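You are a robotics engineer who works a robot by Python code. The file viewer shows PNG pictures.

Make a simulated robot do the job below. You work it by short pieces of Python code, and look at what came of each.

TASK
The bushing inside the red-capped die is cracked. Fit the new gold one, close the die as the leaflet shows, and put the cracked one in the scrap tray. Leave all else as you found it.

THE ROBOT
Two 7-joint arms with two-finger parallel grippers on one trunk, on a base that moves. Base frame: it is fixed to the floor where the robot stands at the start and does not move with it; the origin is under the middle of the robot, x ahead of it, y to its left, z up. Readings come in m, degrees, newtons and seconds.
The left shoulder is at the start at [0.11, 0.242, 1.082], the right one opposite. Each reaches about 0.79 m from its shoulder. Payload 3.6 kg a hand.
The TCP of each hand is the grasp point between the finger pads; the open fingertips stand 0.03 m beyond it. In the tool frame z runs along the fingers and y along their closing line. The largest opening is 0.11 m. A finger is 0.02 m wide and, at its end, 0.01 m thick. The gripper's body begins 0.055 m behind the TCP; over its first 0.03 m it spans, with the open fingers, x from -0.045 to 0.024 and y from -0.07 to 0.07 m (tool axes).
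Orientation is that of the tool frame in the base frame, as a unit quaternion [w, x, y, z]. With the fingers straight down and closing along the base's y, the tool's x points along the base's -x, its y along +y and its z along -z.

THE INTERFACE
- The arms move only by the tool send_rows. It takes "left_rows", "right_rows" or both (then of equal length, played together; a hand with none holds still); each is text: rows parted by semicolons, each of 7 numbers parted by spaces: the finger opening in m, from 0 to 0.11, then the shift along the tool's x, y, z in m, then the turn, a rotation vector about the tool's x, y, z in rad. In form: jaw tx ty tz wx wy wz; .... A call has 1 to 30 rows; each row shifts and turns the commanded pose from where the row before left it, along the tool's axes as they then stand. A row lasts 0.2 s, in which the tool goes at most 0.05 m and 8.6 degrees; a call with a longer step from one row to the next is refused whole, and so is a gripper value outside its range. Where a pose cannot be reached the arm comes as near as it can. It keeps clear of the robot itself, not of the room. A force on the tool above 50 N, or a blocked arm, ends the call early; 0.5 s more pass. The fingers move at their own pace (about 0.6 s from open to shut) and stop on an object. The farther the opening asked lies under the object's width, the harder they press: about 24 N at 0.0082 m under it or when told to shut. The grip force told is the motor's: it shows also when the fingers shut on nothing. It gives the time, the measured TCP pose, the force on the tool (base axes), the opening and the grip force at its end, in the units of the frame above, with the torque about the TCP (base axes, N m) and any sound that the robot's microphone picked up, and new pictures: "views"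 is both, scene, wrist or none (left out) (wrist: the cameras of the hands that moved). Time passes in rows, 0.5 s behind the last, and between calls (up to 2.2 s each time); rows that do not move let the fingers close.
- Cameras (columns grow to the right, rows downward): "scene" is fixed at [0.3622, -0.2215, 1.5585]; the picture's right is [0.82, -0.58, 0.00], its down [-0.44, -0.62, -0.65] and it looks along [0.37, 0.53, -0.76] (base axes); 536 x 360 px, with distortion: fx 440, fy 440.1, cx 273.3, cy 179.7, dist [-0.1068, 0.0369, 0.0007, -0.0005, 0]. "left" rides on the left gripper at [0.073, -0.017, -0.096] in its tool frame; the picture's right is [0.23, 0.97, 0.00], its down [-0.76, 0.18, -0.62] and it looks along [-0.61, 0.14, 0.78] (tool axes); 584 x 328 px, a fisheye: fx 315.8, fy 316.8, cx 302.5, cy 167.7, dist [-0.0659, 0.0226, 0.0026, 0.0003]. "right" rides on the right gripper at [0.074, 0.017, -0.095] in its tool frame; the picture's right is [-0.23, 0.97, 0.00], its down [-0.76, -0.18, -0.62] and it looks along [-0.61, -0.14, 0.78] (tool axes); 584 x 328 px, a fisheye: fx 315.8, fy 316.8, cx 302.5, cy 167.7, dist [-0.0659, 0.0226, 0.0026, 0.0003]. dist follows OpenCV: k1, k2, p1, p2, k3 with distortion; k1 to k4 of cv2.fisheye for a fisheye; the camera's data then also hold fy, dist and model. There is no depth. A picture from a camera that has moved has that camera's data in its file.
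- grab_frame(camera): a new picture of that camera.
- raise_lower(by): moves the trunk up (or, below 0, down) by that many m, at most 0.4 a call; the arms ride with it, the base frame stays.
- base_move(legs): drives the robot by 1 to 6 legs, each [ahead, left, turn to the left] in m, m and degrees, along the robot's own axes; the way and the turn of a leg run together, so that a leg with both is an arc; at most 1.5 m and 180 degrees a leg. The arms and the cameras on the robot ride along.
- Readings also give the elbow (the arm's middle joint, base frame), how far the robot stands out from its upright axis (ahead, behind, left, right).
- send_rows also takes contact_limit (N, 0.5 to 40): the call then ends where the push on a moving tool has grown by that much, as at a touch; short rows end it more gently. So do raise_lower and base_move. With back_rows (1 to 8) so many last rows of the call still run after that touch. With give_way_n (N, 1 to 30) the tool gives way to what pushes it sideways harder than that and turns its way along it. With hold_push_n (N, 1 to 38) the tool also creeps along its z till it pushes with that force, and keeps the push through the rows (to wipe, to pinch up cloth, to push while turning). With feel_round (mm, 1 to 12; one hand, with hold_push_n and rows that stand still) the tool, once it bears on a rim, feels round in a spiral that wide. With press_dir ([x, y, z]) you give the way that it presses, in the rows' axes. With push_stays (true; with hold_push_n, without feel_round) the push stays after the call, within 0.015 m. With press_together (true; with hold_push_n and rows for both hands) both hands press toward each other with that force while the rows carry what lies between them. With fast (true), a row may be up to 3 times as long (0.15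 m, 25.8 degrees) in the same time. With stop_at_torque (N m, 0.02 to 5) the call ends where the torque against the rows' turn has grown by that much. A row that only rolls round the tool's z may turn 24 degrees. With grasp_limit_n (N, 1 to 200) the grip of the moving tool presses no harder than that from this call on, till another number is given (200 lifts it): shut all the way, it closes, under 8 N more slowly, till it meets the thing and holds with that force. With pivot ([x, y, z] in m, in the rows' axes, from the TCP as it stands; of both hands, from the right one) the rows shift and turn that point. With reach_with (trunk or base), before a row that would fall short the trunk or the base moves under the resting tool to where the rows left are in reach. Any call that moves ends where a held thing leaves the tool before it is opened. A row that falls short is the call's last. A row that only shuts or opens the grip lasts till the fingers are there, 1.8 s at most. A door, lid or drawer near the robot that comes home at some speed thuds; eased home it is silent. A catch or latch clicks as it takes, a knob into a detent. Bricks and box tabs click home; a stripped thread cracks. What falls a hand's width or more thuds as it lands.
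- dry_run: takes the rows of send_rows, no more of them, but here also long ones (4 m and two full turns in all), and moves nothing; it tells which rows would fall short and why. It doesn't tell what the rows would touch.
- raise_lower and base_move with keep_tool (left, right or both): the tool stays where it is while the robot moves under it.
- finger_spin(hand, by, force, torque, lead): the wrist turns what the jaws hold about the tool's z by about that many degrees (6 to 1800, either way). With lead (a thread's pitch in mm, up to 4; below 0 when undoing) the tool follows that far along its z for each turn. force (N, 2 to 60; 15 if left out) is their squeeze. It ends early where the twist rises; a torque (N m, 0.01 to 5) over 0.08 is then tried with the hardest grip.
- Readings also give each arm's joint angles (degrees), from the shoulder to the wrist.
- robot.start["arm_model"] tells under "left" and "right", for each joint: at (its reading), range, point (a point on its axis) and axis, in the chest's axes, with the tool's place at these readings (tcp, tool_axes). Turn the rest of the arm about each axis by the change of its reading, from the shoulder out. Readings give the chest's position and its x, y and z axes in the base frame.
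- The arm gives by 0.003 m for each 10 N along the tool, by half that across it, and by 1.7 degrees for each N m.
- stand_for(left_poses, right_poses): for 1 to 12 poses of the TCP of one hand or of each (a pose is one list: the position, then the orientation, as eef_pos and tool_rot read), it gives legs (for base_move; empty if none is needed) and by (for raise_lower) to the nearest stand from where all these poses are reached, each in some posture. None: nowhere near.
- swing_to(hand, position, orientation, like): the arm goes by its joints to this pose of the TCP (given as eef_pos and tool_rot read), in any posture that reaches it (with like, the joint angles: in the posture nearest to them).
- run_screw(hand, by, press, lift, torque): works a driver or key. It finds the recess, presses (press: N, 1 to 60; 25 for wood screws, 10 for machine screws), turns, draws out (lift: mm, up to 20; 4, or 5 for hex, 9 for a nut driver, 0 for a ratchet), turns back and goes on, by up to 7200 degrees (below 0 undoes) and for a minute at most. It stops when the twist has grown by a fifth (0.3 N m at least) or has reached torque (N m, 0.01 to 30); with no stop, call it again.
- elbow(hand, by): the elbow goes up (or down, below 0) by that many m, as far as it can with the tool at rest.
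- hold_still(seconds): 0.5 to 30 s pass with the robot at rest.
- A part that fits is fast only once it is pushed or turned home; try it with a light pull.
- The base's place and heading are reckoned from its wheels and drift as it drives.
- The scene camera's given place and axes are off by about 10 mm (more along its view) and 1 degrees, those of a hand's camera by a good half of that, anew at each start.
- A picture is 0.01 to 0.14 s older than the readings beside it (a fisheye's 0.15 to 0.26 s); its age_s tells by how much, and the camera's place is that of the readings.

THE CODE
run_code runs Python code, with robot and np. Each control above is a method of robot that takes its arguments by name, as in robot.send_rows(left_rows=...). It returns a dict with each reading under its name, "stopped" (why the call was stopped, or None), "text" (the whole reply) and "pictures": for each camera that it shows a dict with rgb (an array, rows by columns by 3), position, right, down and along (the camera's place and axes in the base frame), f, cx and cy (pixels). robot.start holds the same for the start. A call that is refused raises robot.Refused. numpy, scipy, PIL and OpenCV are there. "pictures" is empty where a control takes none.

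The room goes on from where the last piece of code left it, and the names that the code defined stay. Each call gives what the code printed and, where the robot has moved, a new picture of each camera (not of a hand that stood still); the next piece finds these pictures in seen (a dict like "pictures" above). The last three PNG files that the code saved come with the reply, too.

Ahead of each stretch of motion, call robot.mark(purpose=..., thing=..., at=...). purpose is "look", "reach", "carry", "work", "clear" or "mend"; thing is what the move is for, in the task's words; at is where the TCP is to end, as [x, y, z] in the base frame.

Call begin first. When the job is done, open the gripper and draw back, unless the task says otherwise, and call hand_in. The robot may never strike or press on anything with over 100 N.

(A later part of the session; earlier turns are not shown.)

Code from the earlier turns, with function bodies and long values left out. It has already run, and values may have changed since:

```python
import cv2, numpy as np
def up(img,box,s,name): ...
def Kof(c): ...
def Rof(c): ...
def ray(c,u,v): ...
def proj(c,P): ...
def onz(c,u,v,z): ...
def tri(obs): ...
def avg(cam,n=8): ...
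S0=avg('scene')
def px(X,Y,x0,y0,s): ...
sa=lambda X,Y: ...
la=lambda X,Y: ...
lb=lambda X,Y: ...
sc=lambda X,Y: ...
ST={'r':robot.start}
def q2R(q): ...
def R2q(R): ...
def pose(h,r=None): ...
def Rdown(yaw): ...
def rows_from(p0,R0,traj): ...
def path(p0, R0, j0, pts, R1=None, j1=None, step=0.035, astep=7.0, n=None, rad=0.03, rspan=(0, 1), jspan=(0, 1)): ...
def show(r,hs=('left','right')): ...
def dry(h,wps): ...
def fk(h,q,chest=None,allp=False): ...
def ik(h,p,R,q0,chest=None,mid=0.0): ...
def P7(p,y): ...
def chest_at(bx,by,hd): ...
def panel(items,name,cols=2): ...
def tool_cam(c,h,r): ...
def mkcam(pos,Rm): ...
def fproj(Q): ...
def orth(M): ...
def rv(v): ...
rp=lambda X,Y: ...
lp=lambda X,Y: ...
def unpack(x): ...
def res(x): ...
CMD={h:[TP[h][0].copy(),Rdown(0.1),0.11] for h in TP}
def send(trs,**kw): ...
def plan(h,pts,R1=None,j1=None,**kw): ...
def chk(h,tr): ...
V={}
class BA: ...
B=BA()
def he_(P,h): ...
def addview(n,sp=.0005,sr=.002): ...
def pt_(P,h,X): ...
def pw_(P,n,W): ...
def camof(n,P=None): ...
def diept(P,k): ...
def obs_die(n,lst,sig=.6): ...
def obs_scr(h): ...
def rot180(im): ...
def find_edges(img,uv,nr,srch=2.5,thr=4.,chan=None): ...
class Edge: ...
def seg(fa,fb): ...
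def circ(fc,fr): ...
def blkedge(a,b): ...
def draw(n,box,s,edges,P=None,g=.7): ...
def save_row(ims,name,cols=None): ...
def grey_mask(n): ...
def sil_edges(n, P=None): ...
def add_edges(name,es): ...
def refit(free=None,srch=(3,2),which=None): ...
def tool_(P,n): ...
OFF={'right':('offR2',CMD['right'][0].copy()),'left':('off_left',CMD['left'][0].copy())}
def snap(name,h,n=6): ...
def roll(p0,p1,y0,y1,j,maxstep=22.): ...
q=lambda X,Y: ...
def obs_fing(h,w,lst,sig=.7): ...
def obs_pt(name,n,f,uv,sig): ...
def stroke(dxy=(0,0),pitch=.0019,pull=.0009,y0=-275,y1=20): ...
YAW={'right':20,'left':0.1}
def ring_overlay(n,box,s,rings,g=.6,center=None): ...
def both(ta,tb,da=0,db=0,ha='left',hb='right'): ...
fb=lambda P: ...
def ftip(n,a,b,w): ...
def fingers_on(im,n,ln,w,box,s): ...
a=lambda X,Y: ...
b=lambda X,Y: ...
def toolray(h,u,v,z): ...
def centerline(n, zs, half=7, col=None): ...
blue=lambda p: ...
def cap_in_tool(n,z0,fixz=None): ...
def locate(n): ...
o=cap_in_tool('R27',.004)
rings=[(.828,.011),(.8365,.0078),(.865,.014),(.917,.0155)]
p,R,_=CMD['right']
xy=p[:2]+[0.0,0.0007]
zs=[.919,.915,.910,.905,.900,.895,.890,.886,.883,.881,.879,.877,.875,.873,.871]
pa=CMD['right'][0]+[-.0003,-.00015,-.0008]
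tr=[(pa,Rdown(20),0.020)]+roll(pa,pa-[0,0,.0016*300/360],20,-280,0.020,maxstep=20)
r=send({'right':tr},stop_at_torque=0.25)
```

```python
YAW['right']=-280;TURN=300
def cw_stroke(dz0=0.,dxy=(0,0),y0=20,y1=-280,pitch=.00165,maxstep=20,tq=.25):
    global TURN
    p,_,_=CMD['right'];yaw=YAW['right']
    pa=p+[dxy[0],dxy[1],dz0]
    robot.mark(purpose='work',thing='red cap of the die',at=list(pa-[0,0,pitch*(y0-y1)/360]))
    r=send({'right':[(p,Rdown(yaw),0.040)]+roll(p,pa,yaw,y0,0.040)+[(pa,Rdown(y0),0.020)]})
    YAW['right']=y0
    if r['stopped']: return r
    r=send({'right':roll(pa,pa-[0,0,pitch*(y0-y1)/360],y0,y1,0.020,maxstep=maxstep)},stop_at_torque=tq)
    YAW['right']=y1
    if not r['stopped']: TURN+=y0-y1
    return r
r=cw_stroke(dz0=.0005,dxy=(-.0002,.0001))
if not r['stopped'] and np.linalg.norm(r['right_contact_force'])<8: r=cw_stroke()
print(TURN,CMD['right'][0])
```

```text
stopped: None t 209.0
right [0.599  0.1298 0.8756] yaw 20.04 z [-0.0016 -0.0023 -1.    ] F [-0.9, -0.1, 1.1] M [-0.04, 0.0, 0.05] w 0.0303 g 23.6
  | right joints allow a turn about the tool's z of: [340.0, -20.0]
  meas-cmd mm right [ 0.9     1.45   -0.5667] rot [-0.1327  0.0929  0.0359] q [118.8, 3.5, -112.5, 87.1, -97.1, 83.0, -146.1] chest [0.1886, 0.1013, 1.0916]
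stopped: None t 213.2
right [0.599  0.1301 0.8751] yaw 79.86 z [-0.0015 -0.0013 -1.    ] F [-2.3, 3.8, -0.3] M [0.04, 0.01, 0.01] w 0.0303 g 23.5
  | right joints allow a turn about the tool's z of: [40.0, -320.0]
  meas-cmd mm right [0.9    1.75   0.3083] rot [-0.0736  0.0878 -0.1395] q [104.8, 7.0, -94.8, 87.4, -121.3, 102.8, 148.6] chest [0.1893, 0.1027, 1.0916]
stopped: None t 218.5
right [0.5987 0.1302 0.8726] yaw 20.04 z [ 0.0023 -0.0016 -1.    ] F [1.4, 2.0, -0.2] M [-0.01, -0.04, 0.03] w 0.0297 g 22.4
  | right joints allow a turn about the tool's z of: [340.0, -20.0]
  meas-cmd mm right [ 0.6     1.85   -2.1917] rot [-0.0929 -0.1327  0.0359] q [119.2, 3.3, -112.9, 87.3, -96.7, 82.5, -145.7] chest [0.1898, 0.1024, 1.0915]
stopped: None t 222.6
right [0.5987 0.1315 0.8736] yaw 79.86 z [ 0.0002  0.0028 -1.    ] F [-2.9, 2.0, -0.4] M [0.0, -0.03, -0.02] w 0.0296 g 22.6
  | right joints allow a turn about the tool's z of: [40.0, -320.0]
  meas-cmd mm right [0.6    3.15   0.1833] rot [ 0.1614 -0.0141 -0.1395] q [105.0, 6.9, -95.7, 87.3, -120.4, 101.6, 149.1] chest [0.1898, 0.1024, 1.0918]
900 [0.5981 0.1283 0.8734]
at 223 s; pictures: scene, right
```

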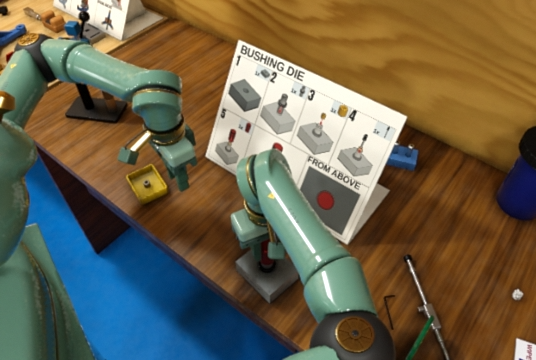

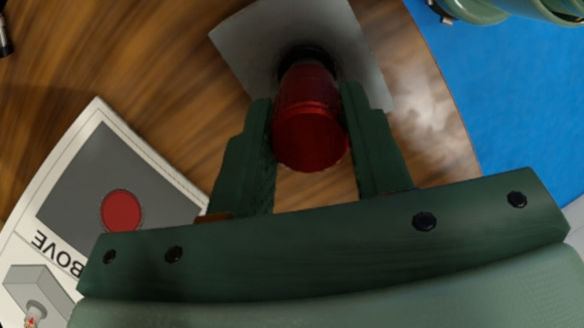

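```python
r=cw_stroke(pitch=.00172,dxy=(-.0001,.0001))
if not r['stopped'] and np.linalg.norm(r['right_contact_force'])<8: r=cw_stroke(pitch=.00172,maxstep=13,tq=.2)
print(TURN,CMD['right'][0])
```

```text
stopped: None t 227.6
right [0.5989 0.1306 0.8728] yaw 19.92 z [-0.0007  0.0039 -1.    ] F [0.0, -0.6, -0.6] M [-0.02, 0.01, 0.02] w 0.0302 g 23.6
  | right joints allow a turn about the tool's z of: [340.0, -20.0]
  meas-cmd mm right [ 0.9     2.15   -0.6167] rot [ 0.2257  0.0398 -0.077 ] q [118.8, 3.3, -113.1, 87.1, -96.5, 82.0, -145.7] chest [0.1899, 0.102, 1.0918]
stopped: None t 231.8
right [0.5982 0.1304 0.8712] yaw 79.61 z [-0.0041  0.0018 -1.    ] F [-2.5, 2.9, 0.2] M [-0.02, -0.04, 0.04] w 0.0301 g 24.3
  | right joints allow a turn about the tool's z of: [40.0, -320.0]
  meas-cmd mm right [ 0.2     1.95   -0.7833] rot [ 0.1019  0.2352 -0.3889] q [105.1, 6.8, -96.1, 87.0, -119.8, 101.2, 149.2] chest [0.1896, 0.1023, 1.092]
stopped: None t 237.6
right [0.6    0.1309 0.8716] yaw 19.70 z [ 0.002   0.0003 -1.    ] F [-0.1, 0.3, 0.0] M [-0.04, -0.01, 0.0] w 0.0303 g 24.1
  | right joints allow a turn about the tool's z of: [340.0, -20.0]
  meas-cmd mm right [ 2.      2.45   -0.3833] rot [ 0.0199 -0.1129 -0.3028] q [118.8, 3.1, -113.4, 87.0, -96.6, 81.7, -145.3] chest [0.1899, 0.102, 1.092]
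stopped: None t 243.7
right [0.598  0.131  0.8695] yaw 79.61 z [-0.0026  0.0031 -1.    ] F [-1.7, 2.7, 1.9] M [-0.01, -0.04, 0.02] w 0.0303 g 24.1
  | right joints allow a turn about the tool's z of: [40.0, -320.0]
  meas-cmd mm right [-0.    2.55 -1.05] rot [ 0.1756  0.1474 -0.3889] q [104.7, 6.6, -96.5, 86.8, -119.9, 100.5, 149.3] chest [0.1875, 0.1023, 1.095]
1500 [0.598  0.1284 0.8706]
at 244 s; pictures: scene
```

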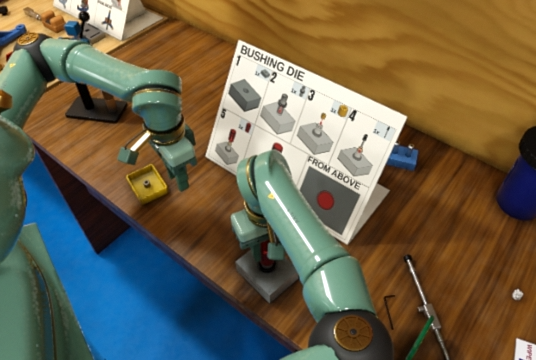

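```python
p,_,_=CMD['right'];pa=p+[0,0,.0002]
robot.mark(purpose='work',thing='red cap of the die',at=list(pa))
r=send({'right':[(p,Rdown(-280),0.040)]+roll(p,pa,-280,20,0.040)+[(pa,Rdown(20),0.020)]});YAW['right']=20
snap('R29','right',10);snap('L29','left',10);addview('R29',.001,.0015)
def capheight(n):
    locate(n);o=cap_in_tool(n,.003,.001);p,Rm=tool_(B.v,n)
    # height of the cap's top, given that it lies on the die's axis
    u=pt_(B.v,'right',o[0])[0];c=camof(n);d=ray(c,*u);rel=B.v['die'][:2]-c['position'][:2];t=rel@d[:2]/(d[:2]@d[:2])
    print(n,'cap top by size',(p+Rm@o[0]-B.v['die'][:3])*1e3,'on axis',(c['position'][2]+t*d[2]-B.v['die'][2])*1e3)
B.add('dv_R3',np.zeros(6),[.001]*3+[.0015]*3)
for n in ('R3','R9','R28','R29'): capheight(n)
panel([(V[n]['f32'],(270,35,345,115),8,.55) for n in ('R3','R29','R28')],'a.png',3)
```

```text
stopped: None t 248.7
right [0.5997 0.1296 0.8688] yaw 20.04 z [-0.0039 -0.0007 -1.    ] F [-0.1, 1.2, 0.3] M [-0.01, -0.02, 0.04] w 0.0295 g 22.3
  | right joints allow a turn about the tool's z of: [340.0, -20.0]
  meas-cmd mm right [ 1.7   1.15 -1.95] rot [-0.0398  0.2256  0.0359] q [118.3, 3.0, -113.7, 86.7, -96.5, 81.3, -145.7] chest [0.188, 0.1021, 1.0948]
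R3 tool-die [  1.7187   0.0663 113.2539] z [ 0.0001 -0.0001 -1.    ] cmd [0.6    0.1283 0.867 ] rms 0.1850431957123108
R3 cap top by size [  0.4675  -0.3779 110.9807] on axis 111.75580228701843
R9 tool-die [ -0.2211   0.1583 125.7319] z [ 0.0026 -0.0017 -1.    ] cmd [0.5986 0.1276 0.8793] rms 1.1544155779866632
R9 cap top by size [  0.498   -0.0296 121.9881] on axis 122.68714734730646
R28 tool-die [  0.0857   0.119  123.9844] z [-0.     -0.0001 -1.    ] cmd [0.5986 0.1284 0.8778] rms 0.32997608499593384
R28 cap top by size [ -0.0464  -0.4168 120.3092] on axis 120.14825028513133
R29 tool-die [  0.1481   0.4068 115.2397] z [ 0.0001 -0.0001 -1.    ] cmd [0.598  0.1284 0.8708] rms 0.20207254753918416
R29 cap top by size [  0.0675  -0.1026 112.4257] on axis 112.49887197150532
at 249 s; pictures: scene, right, a.png
```

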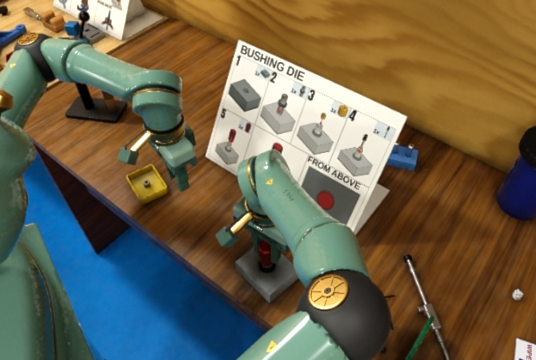

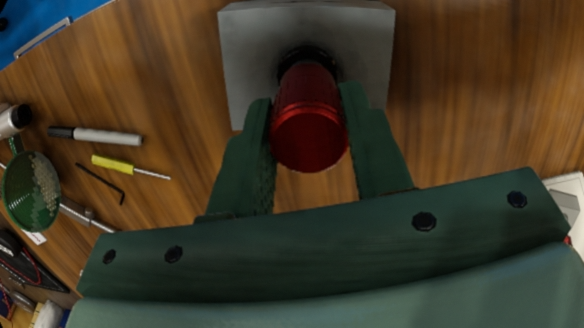

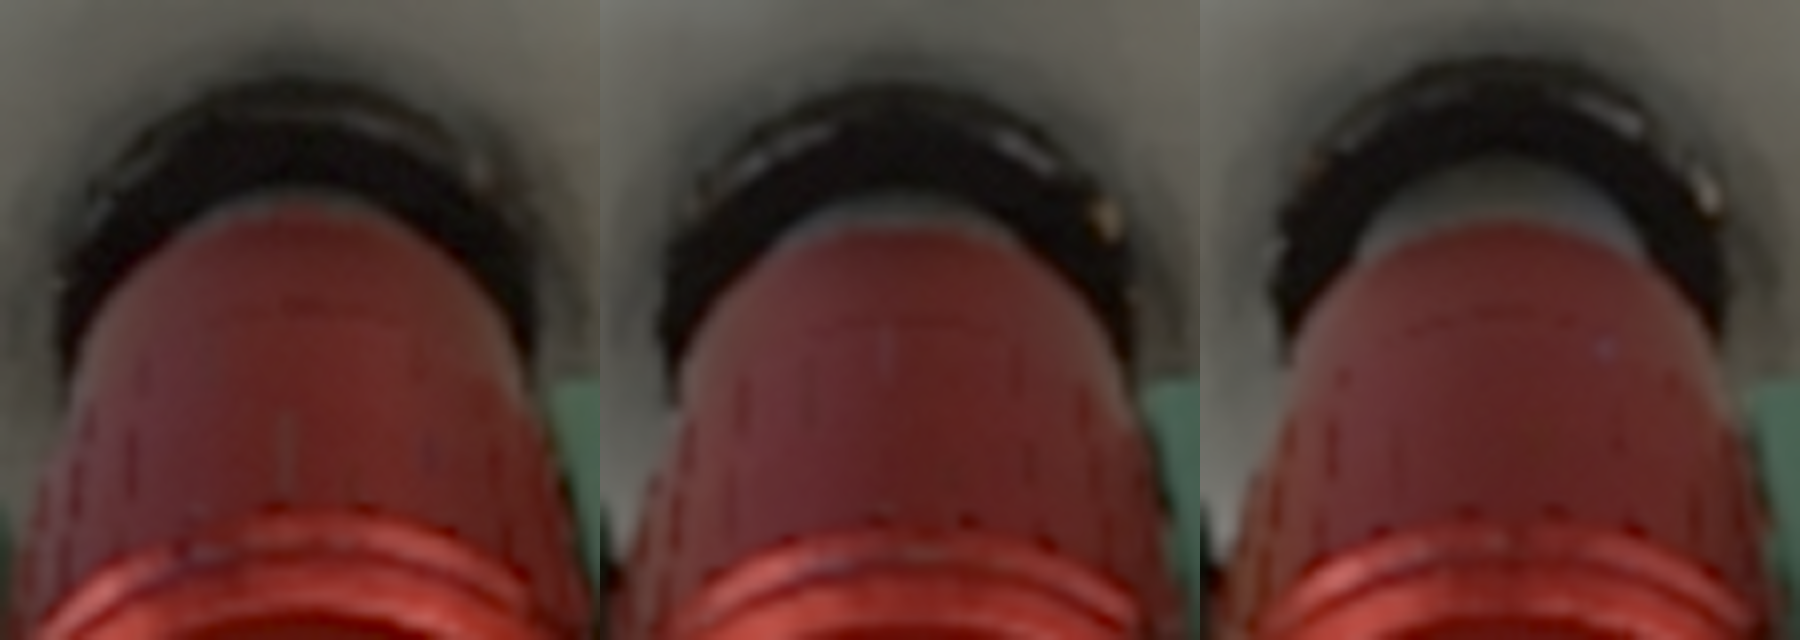

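```python
def creep(steps,tq=.2,pitch=.0018):
    p,_,_=CMD['right'];y=YAW['right'];a=np.cumsum(steps)
    tr=[(p-[0,0,pitch*k/360],Rdown(y-k),0.020) for k in a]
    robot.mark(purpose='work',thing='red cap of the die',at=list(tr[-1][0]))
    r=send({'right':tr},stop_at_torque=tq)
    if r['stopped']:
        M=pose('right',r)[1].as_matrix();ym=np.degrees(np.arctan2(-M[1,0],-M[0,0]));ym=y-((y-ym+5)%360-5)
        CMD['right']=[p-[0,0,pitch*(y-ym)/360],Rdown(ym),0.020];YAW['right']=ym
    else: YAW['right']=y-a[-1]
    print('turned',y-YAW['right']);return r
r=creep([5,10,13,13,13,12,11,10,9,8]+[7]*20)
if not r['stopped']: r=creep([6]*9+[4])
```

```text
stopped: None t 255.1
right [0.5985 0.1299 0.8679] yaw 135.80 z [ 0. -0. -1.] F [-3.5, 1.7, 0.1] M [-0.02, -0.01, 0.03] w 0.0295 g 22.3
  | right joints allow a turn about the tool's z of: [80.0, -270.0]
  meas-cmd mm right [ 0.5   1.45 -1.63] rot [ 0.     0.    -0.199] q [109.4, 5.9, -102.7, 87.1, -111.8, 93.5, 96.3] chest [0.1877, 0.1021, 1.0949]
turned 244
stopped: stopped in row 10 (right hand): the torque grew by the amount asked; the commanded pose is now the measured one t 258.3
right [0.5981 0.1306 0.8674] yaw 79.13 z [-0.0031 -0.0025 -1.    ] F [-2.7, -0.2, 0.5] M [-0.06, -0.02, -0.18] w 0.0296 g 22.9
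  | right joints allow a turn about the tool's z of: [40.0, -320.0]
  | stopped in row 10 (right hand): the torque grew by the amount asked; the commanded pose is now the measured one
  meas-cmd mm right [ 0.1   2.15 -1.84] rot [-0.1442  0.1781  1.127 ] q [105.5, 6.4, -97.8, 86.7, -118.4, 99.2, 150.5] chest [0.1878, 0.1018, 1.0949]
turned 56.87275761125659
at 258 s; pictures: scene, right
```

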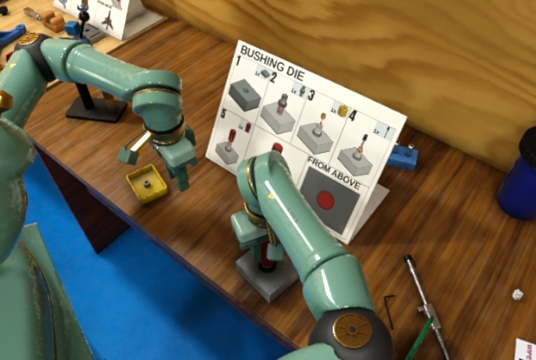

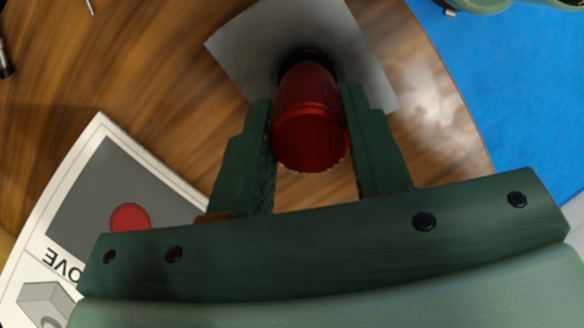

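```python
r=creep([1.2]*10,tq=.42,pitch=0)
r2=robot.hold_still(seconds=0.5);ST['r']=r2;show(r2,('right',))
snap('L30','left',10);addview('L30',.001,.002);B.v['dv_L30']=B.v['dv_L27'].copy()
panel([(V['L27']['f32'],(20,30,150,150),6,.6),(V['L30']['f32'],(20,30,150,150),6,.6)],'a.png',2)
```

```text
stopped: stopped in row 4 (right hand): the torque grew by the amount asked; the commanded pose is now the measured one t 259.6
right [0.5981 0.1307 0.8674] yaw 77.02 z [-0.0031 -0.0025 -1.    ] F [-2.3, -0.7, -0.7] M [-0.01, -0.01, -0.08] w 0.0296 g 23.4
  | right joints allow a turn about the tool's z of: [40.0, -330.0]
  | stopped in row 4 (right hand): the torque grew by the amount asked; the commanded pose is now the measured one
  meas-cmd mm right [ 0.1     2.25   -1.8456] rot [-0.1268  0.1911  9.8883] q [105.4, 6.4, -97.6, 86.6, -118.6, 99.5, 152.5] chest [0.1878, 0.102, 1.0949]
turned 2.111453387926133
stopped: None t 260.1
right [0.5981 0.1307 0.8674] yaw 77.02 z [-0.0031 -0.0025 -1.    ] F [-3.2, -0.6, 0.1] M [0.01, -0.03, -0.09] w 0.0296 g 22.7
at 260 s; pictures: scene, a.png
```

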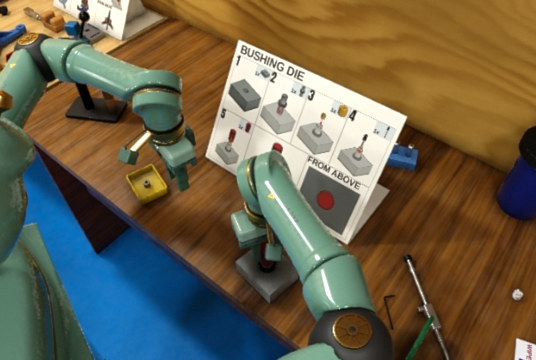

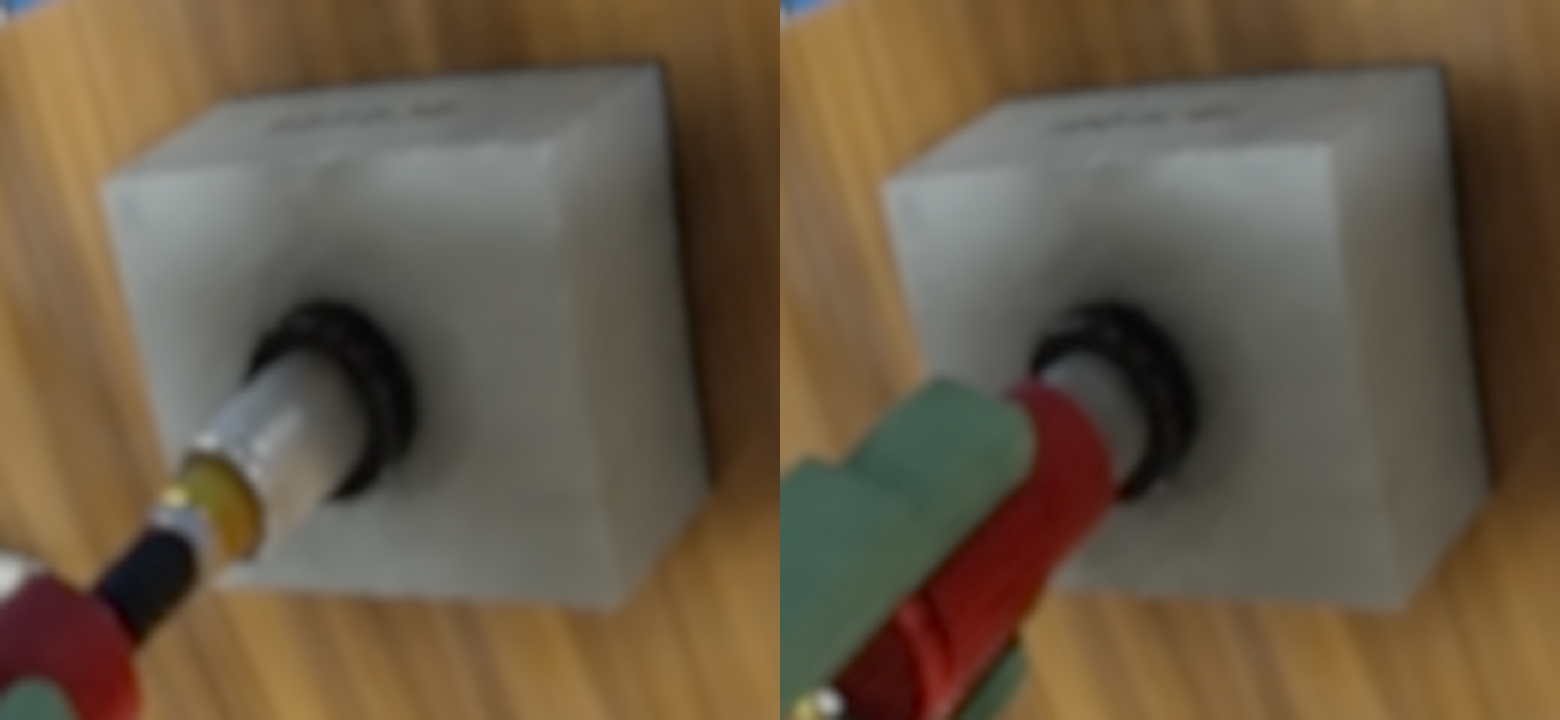

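```python
p,R,_=CMD['right'];y=YAW['right']
tr=[(p,R,0.05),(p,R,0.05)]+path(p,R,0.05,[p+[0,0,0.075],[0.555,0.02,0.975]],R,0.08,step=0.03,rad=0.025,jspan=(.3,1))
print(chk('right',tr))
robot.mark(purpose='clear',thing='red cap of the die',at=[0.555,0.02,0.975])
r=send({'right':tr})
r=robot.hold_still(seconds=0.5);ST['r']=r
```

```text
every row is in reach
stopped: None t 263.5
right [0.5542 0.0219 0.9732] yaw 77.41 z [-0.0016 -0.0013 -1.    ] F [-0.4, 0.3, -0.1] M [0.02, 0.04, 0.01] w 0.0801 g 0.1
  | right joints allow a turn about the tool's z of: [50.0, -320.0]
  meas-cmd mm right [-0.8  1.9 -1.8] rot [-0.0714  0.0897  0.3934] q [117.7, 27.7, -92.2, 110.3, -112.4, 109.3, 149.8] chest [0.188, 0.1019, 1.0949]
at 264 s; pictures: scene, right
```

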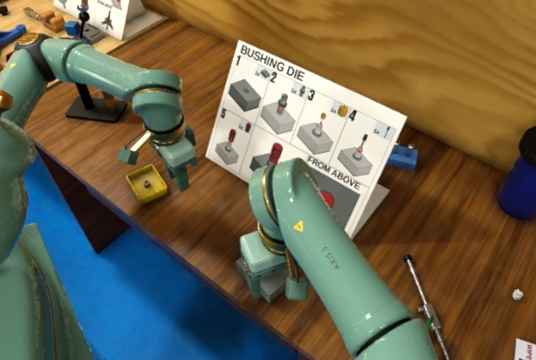

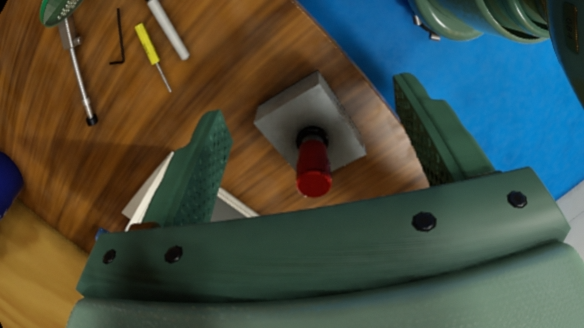

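```python
snap('L31','left',12);addview('L31',.001,.002);B.v['dv_L31']=B.v['dv_L27'].copy();locate('L31');locate('L1')
S3=avg('scene',8)
rings=[(.7915,.0172),(.8135,.0138),(.8655,.0145)]
save_row([ring_overlay('L1',(70,45,160,135),8,rings,.6),ring_overlay('L31',(10,65,110,165),7.2,rings,.6),cv2.resize(V['L31']['rgb'][10:125,405:520],None,fx=4,fy=4,interpolation=cv2.INTER_CUBIC)],'a.png')
save_row([cv2.resize(x['rgb'],None,fx=1.7,fy=1.7,interpolation=cv2.INTER_CUBIC) for x in (S0,S3)],'b.png')
```

```text
L31 tool-die [-69.6859 206.0918 175.6841] z [-0.0006 -0.0001 -1.    ] cmd [0.53  0.335 0.93 ] rms 0.1659259778802534
L1 tool-die [-88.0364 213.0022 281.2603] z [ 0.0001  0.0005 -1.    ] cmd [0.5103 0.3411 1.0355] rms 0.1526607903494703
at 264 s; pictures: b.png
```

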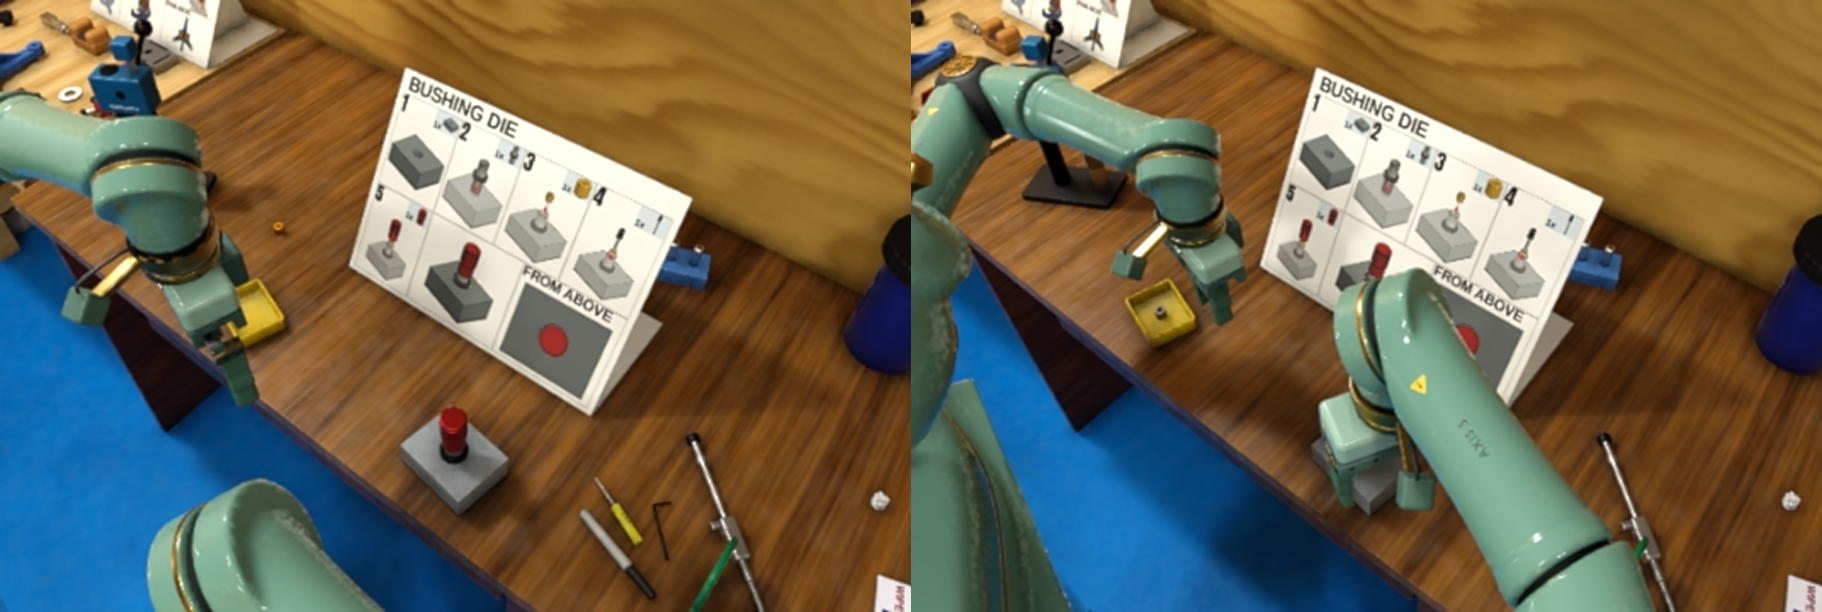

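View /workdir/runs/start0/a.png

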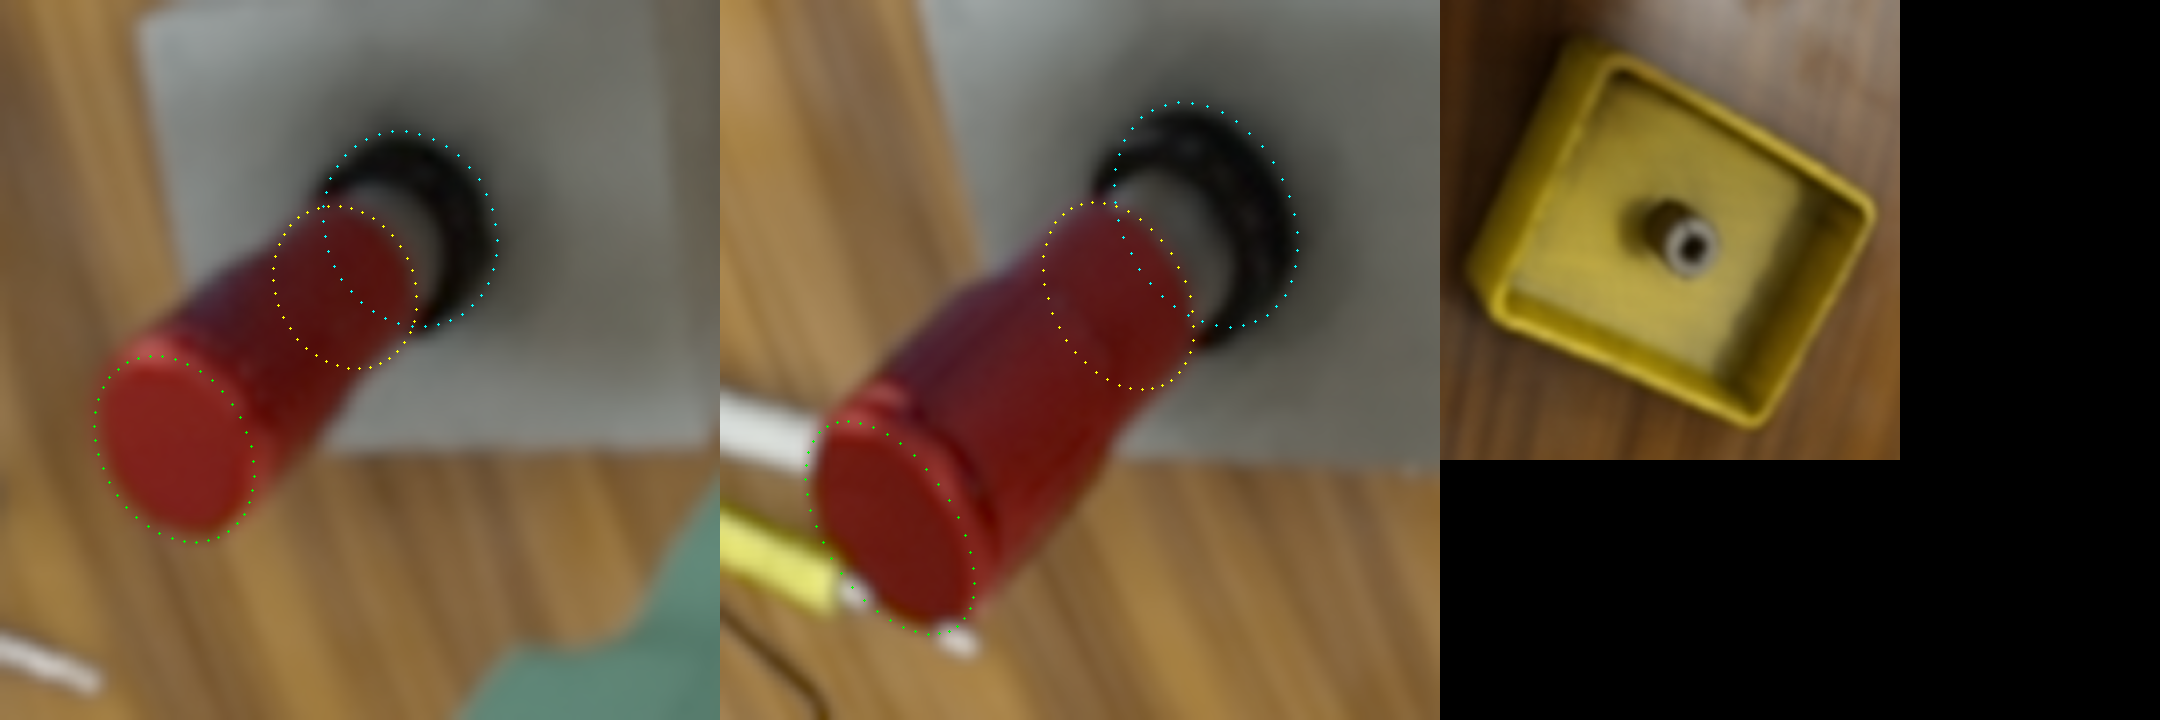

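Request:
hand_in()

```text
Handed in.
```

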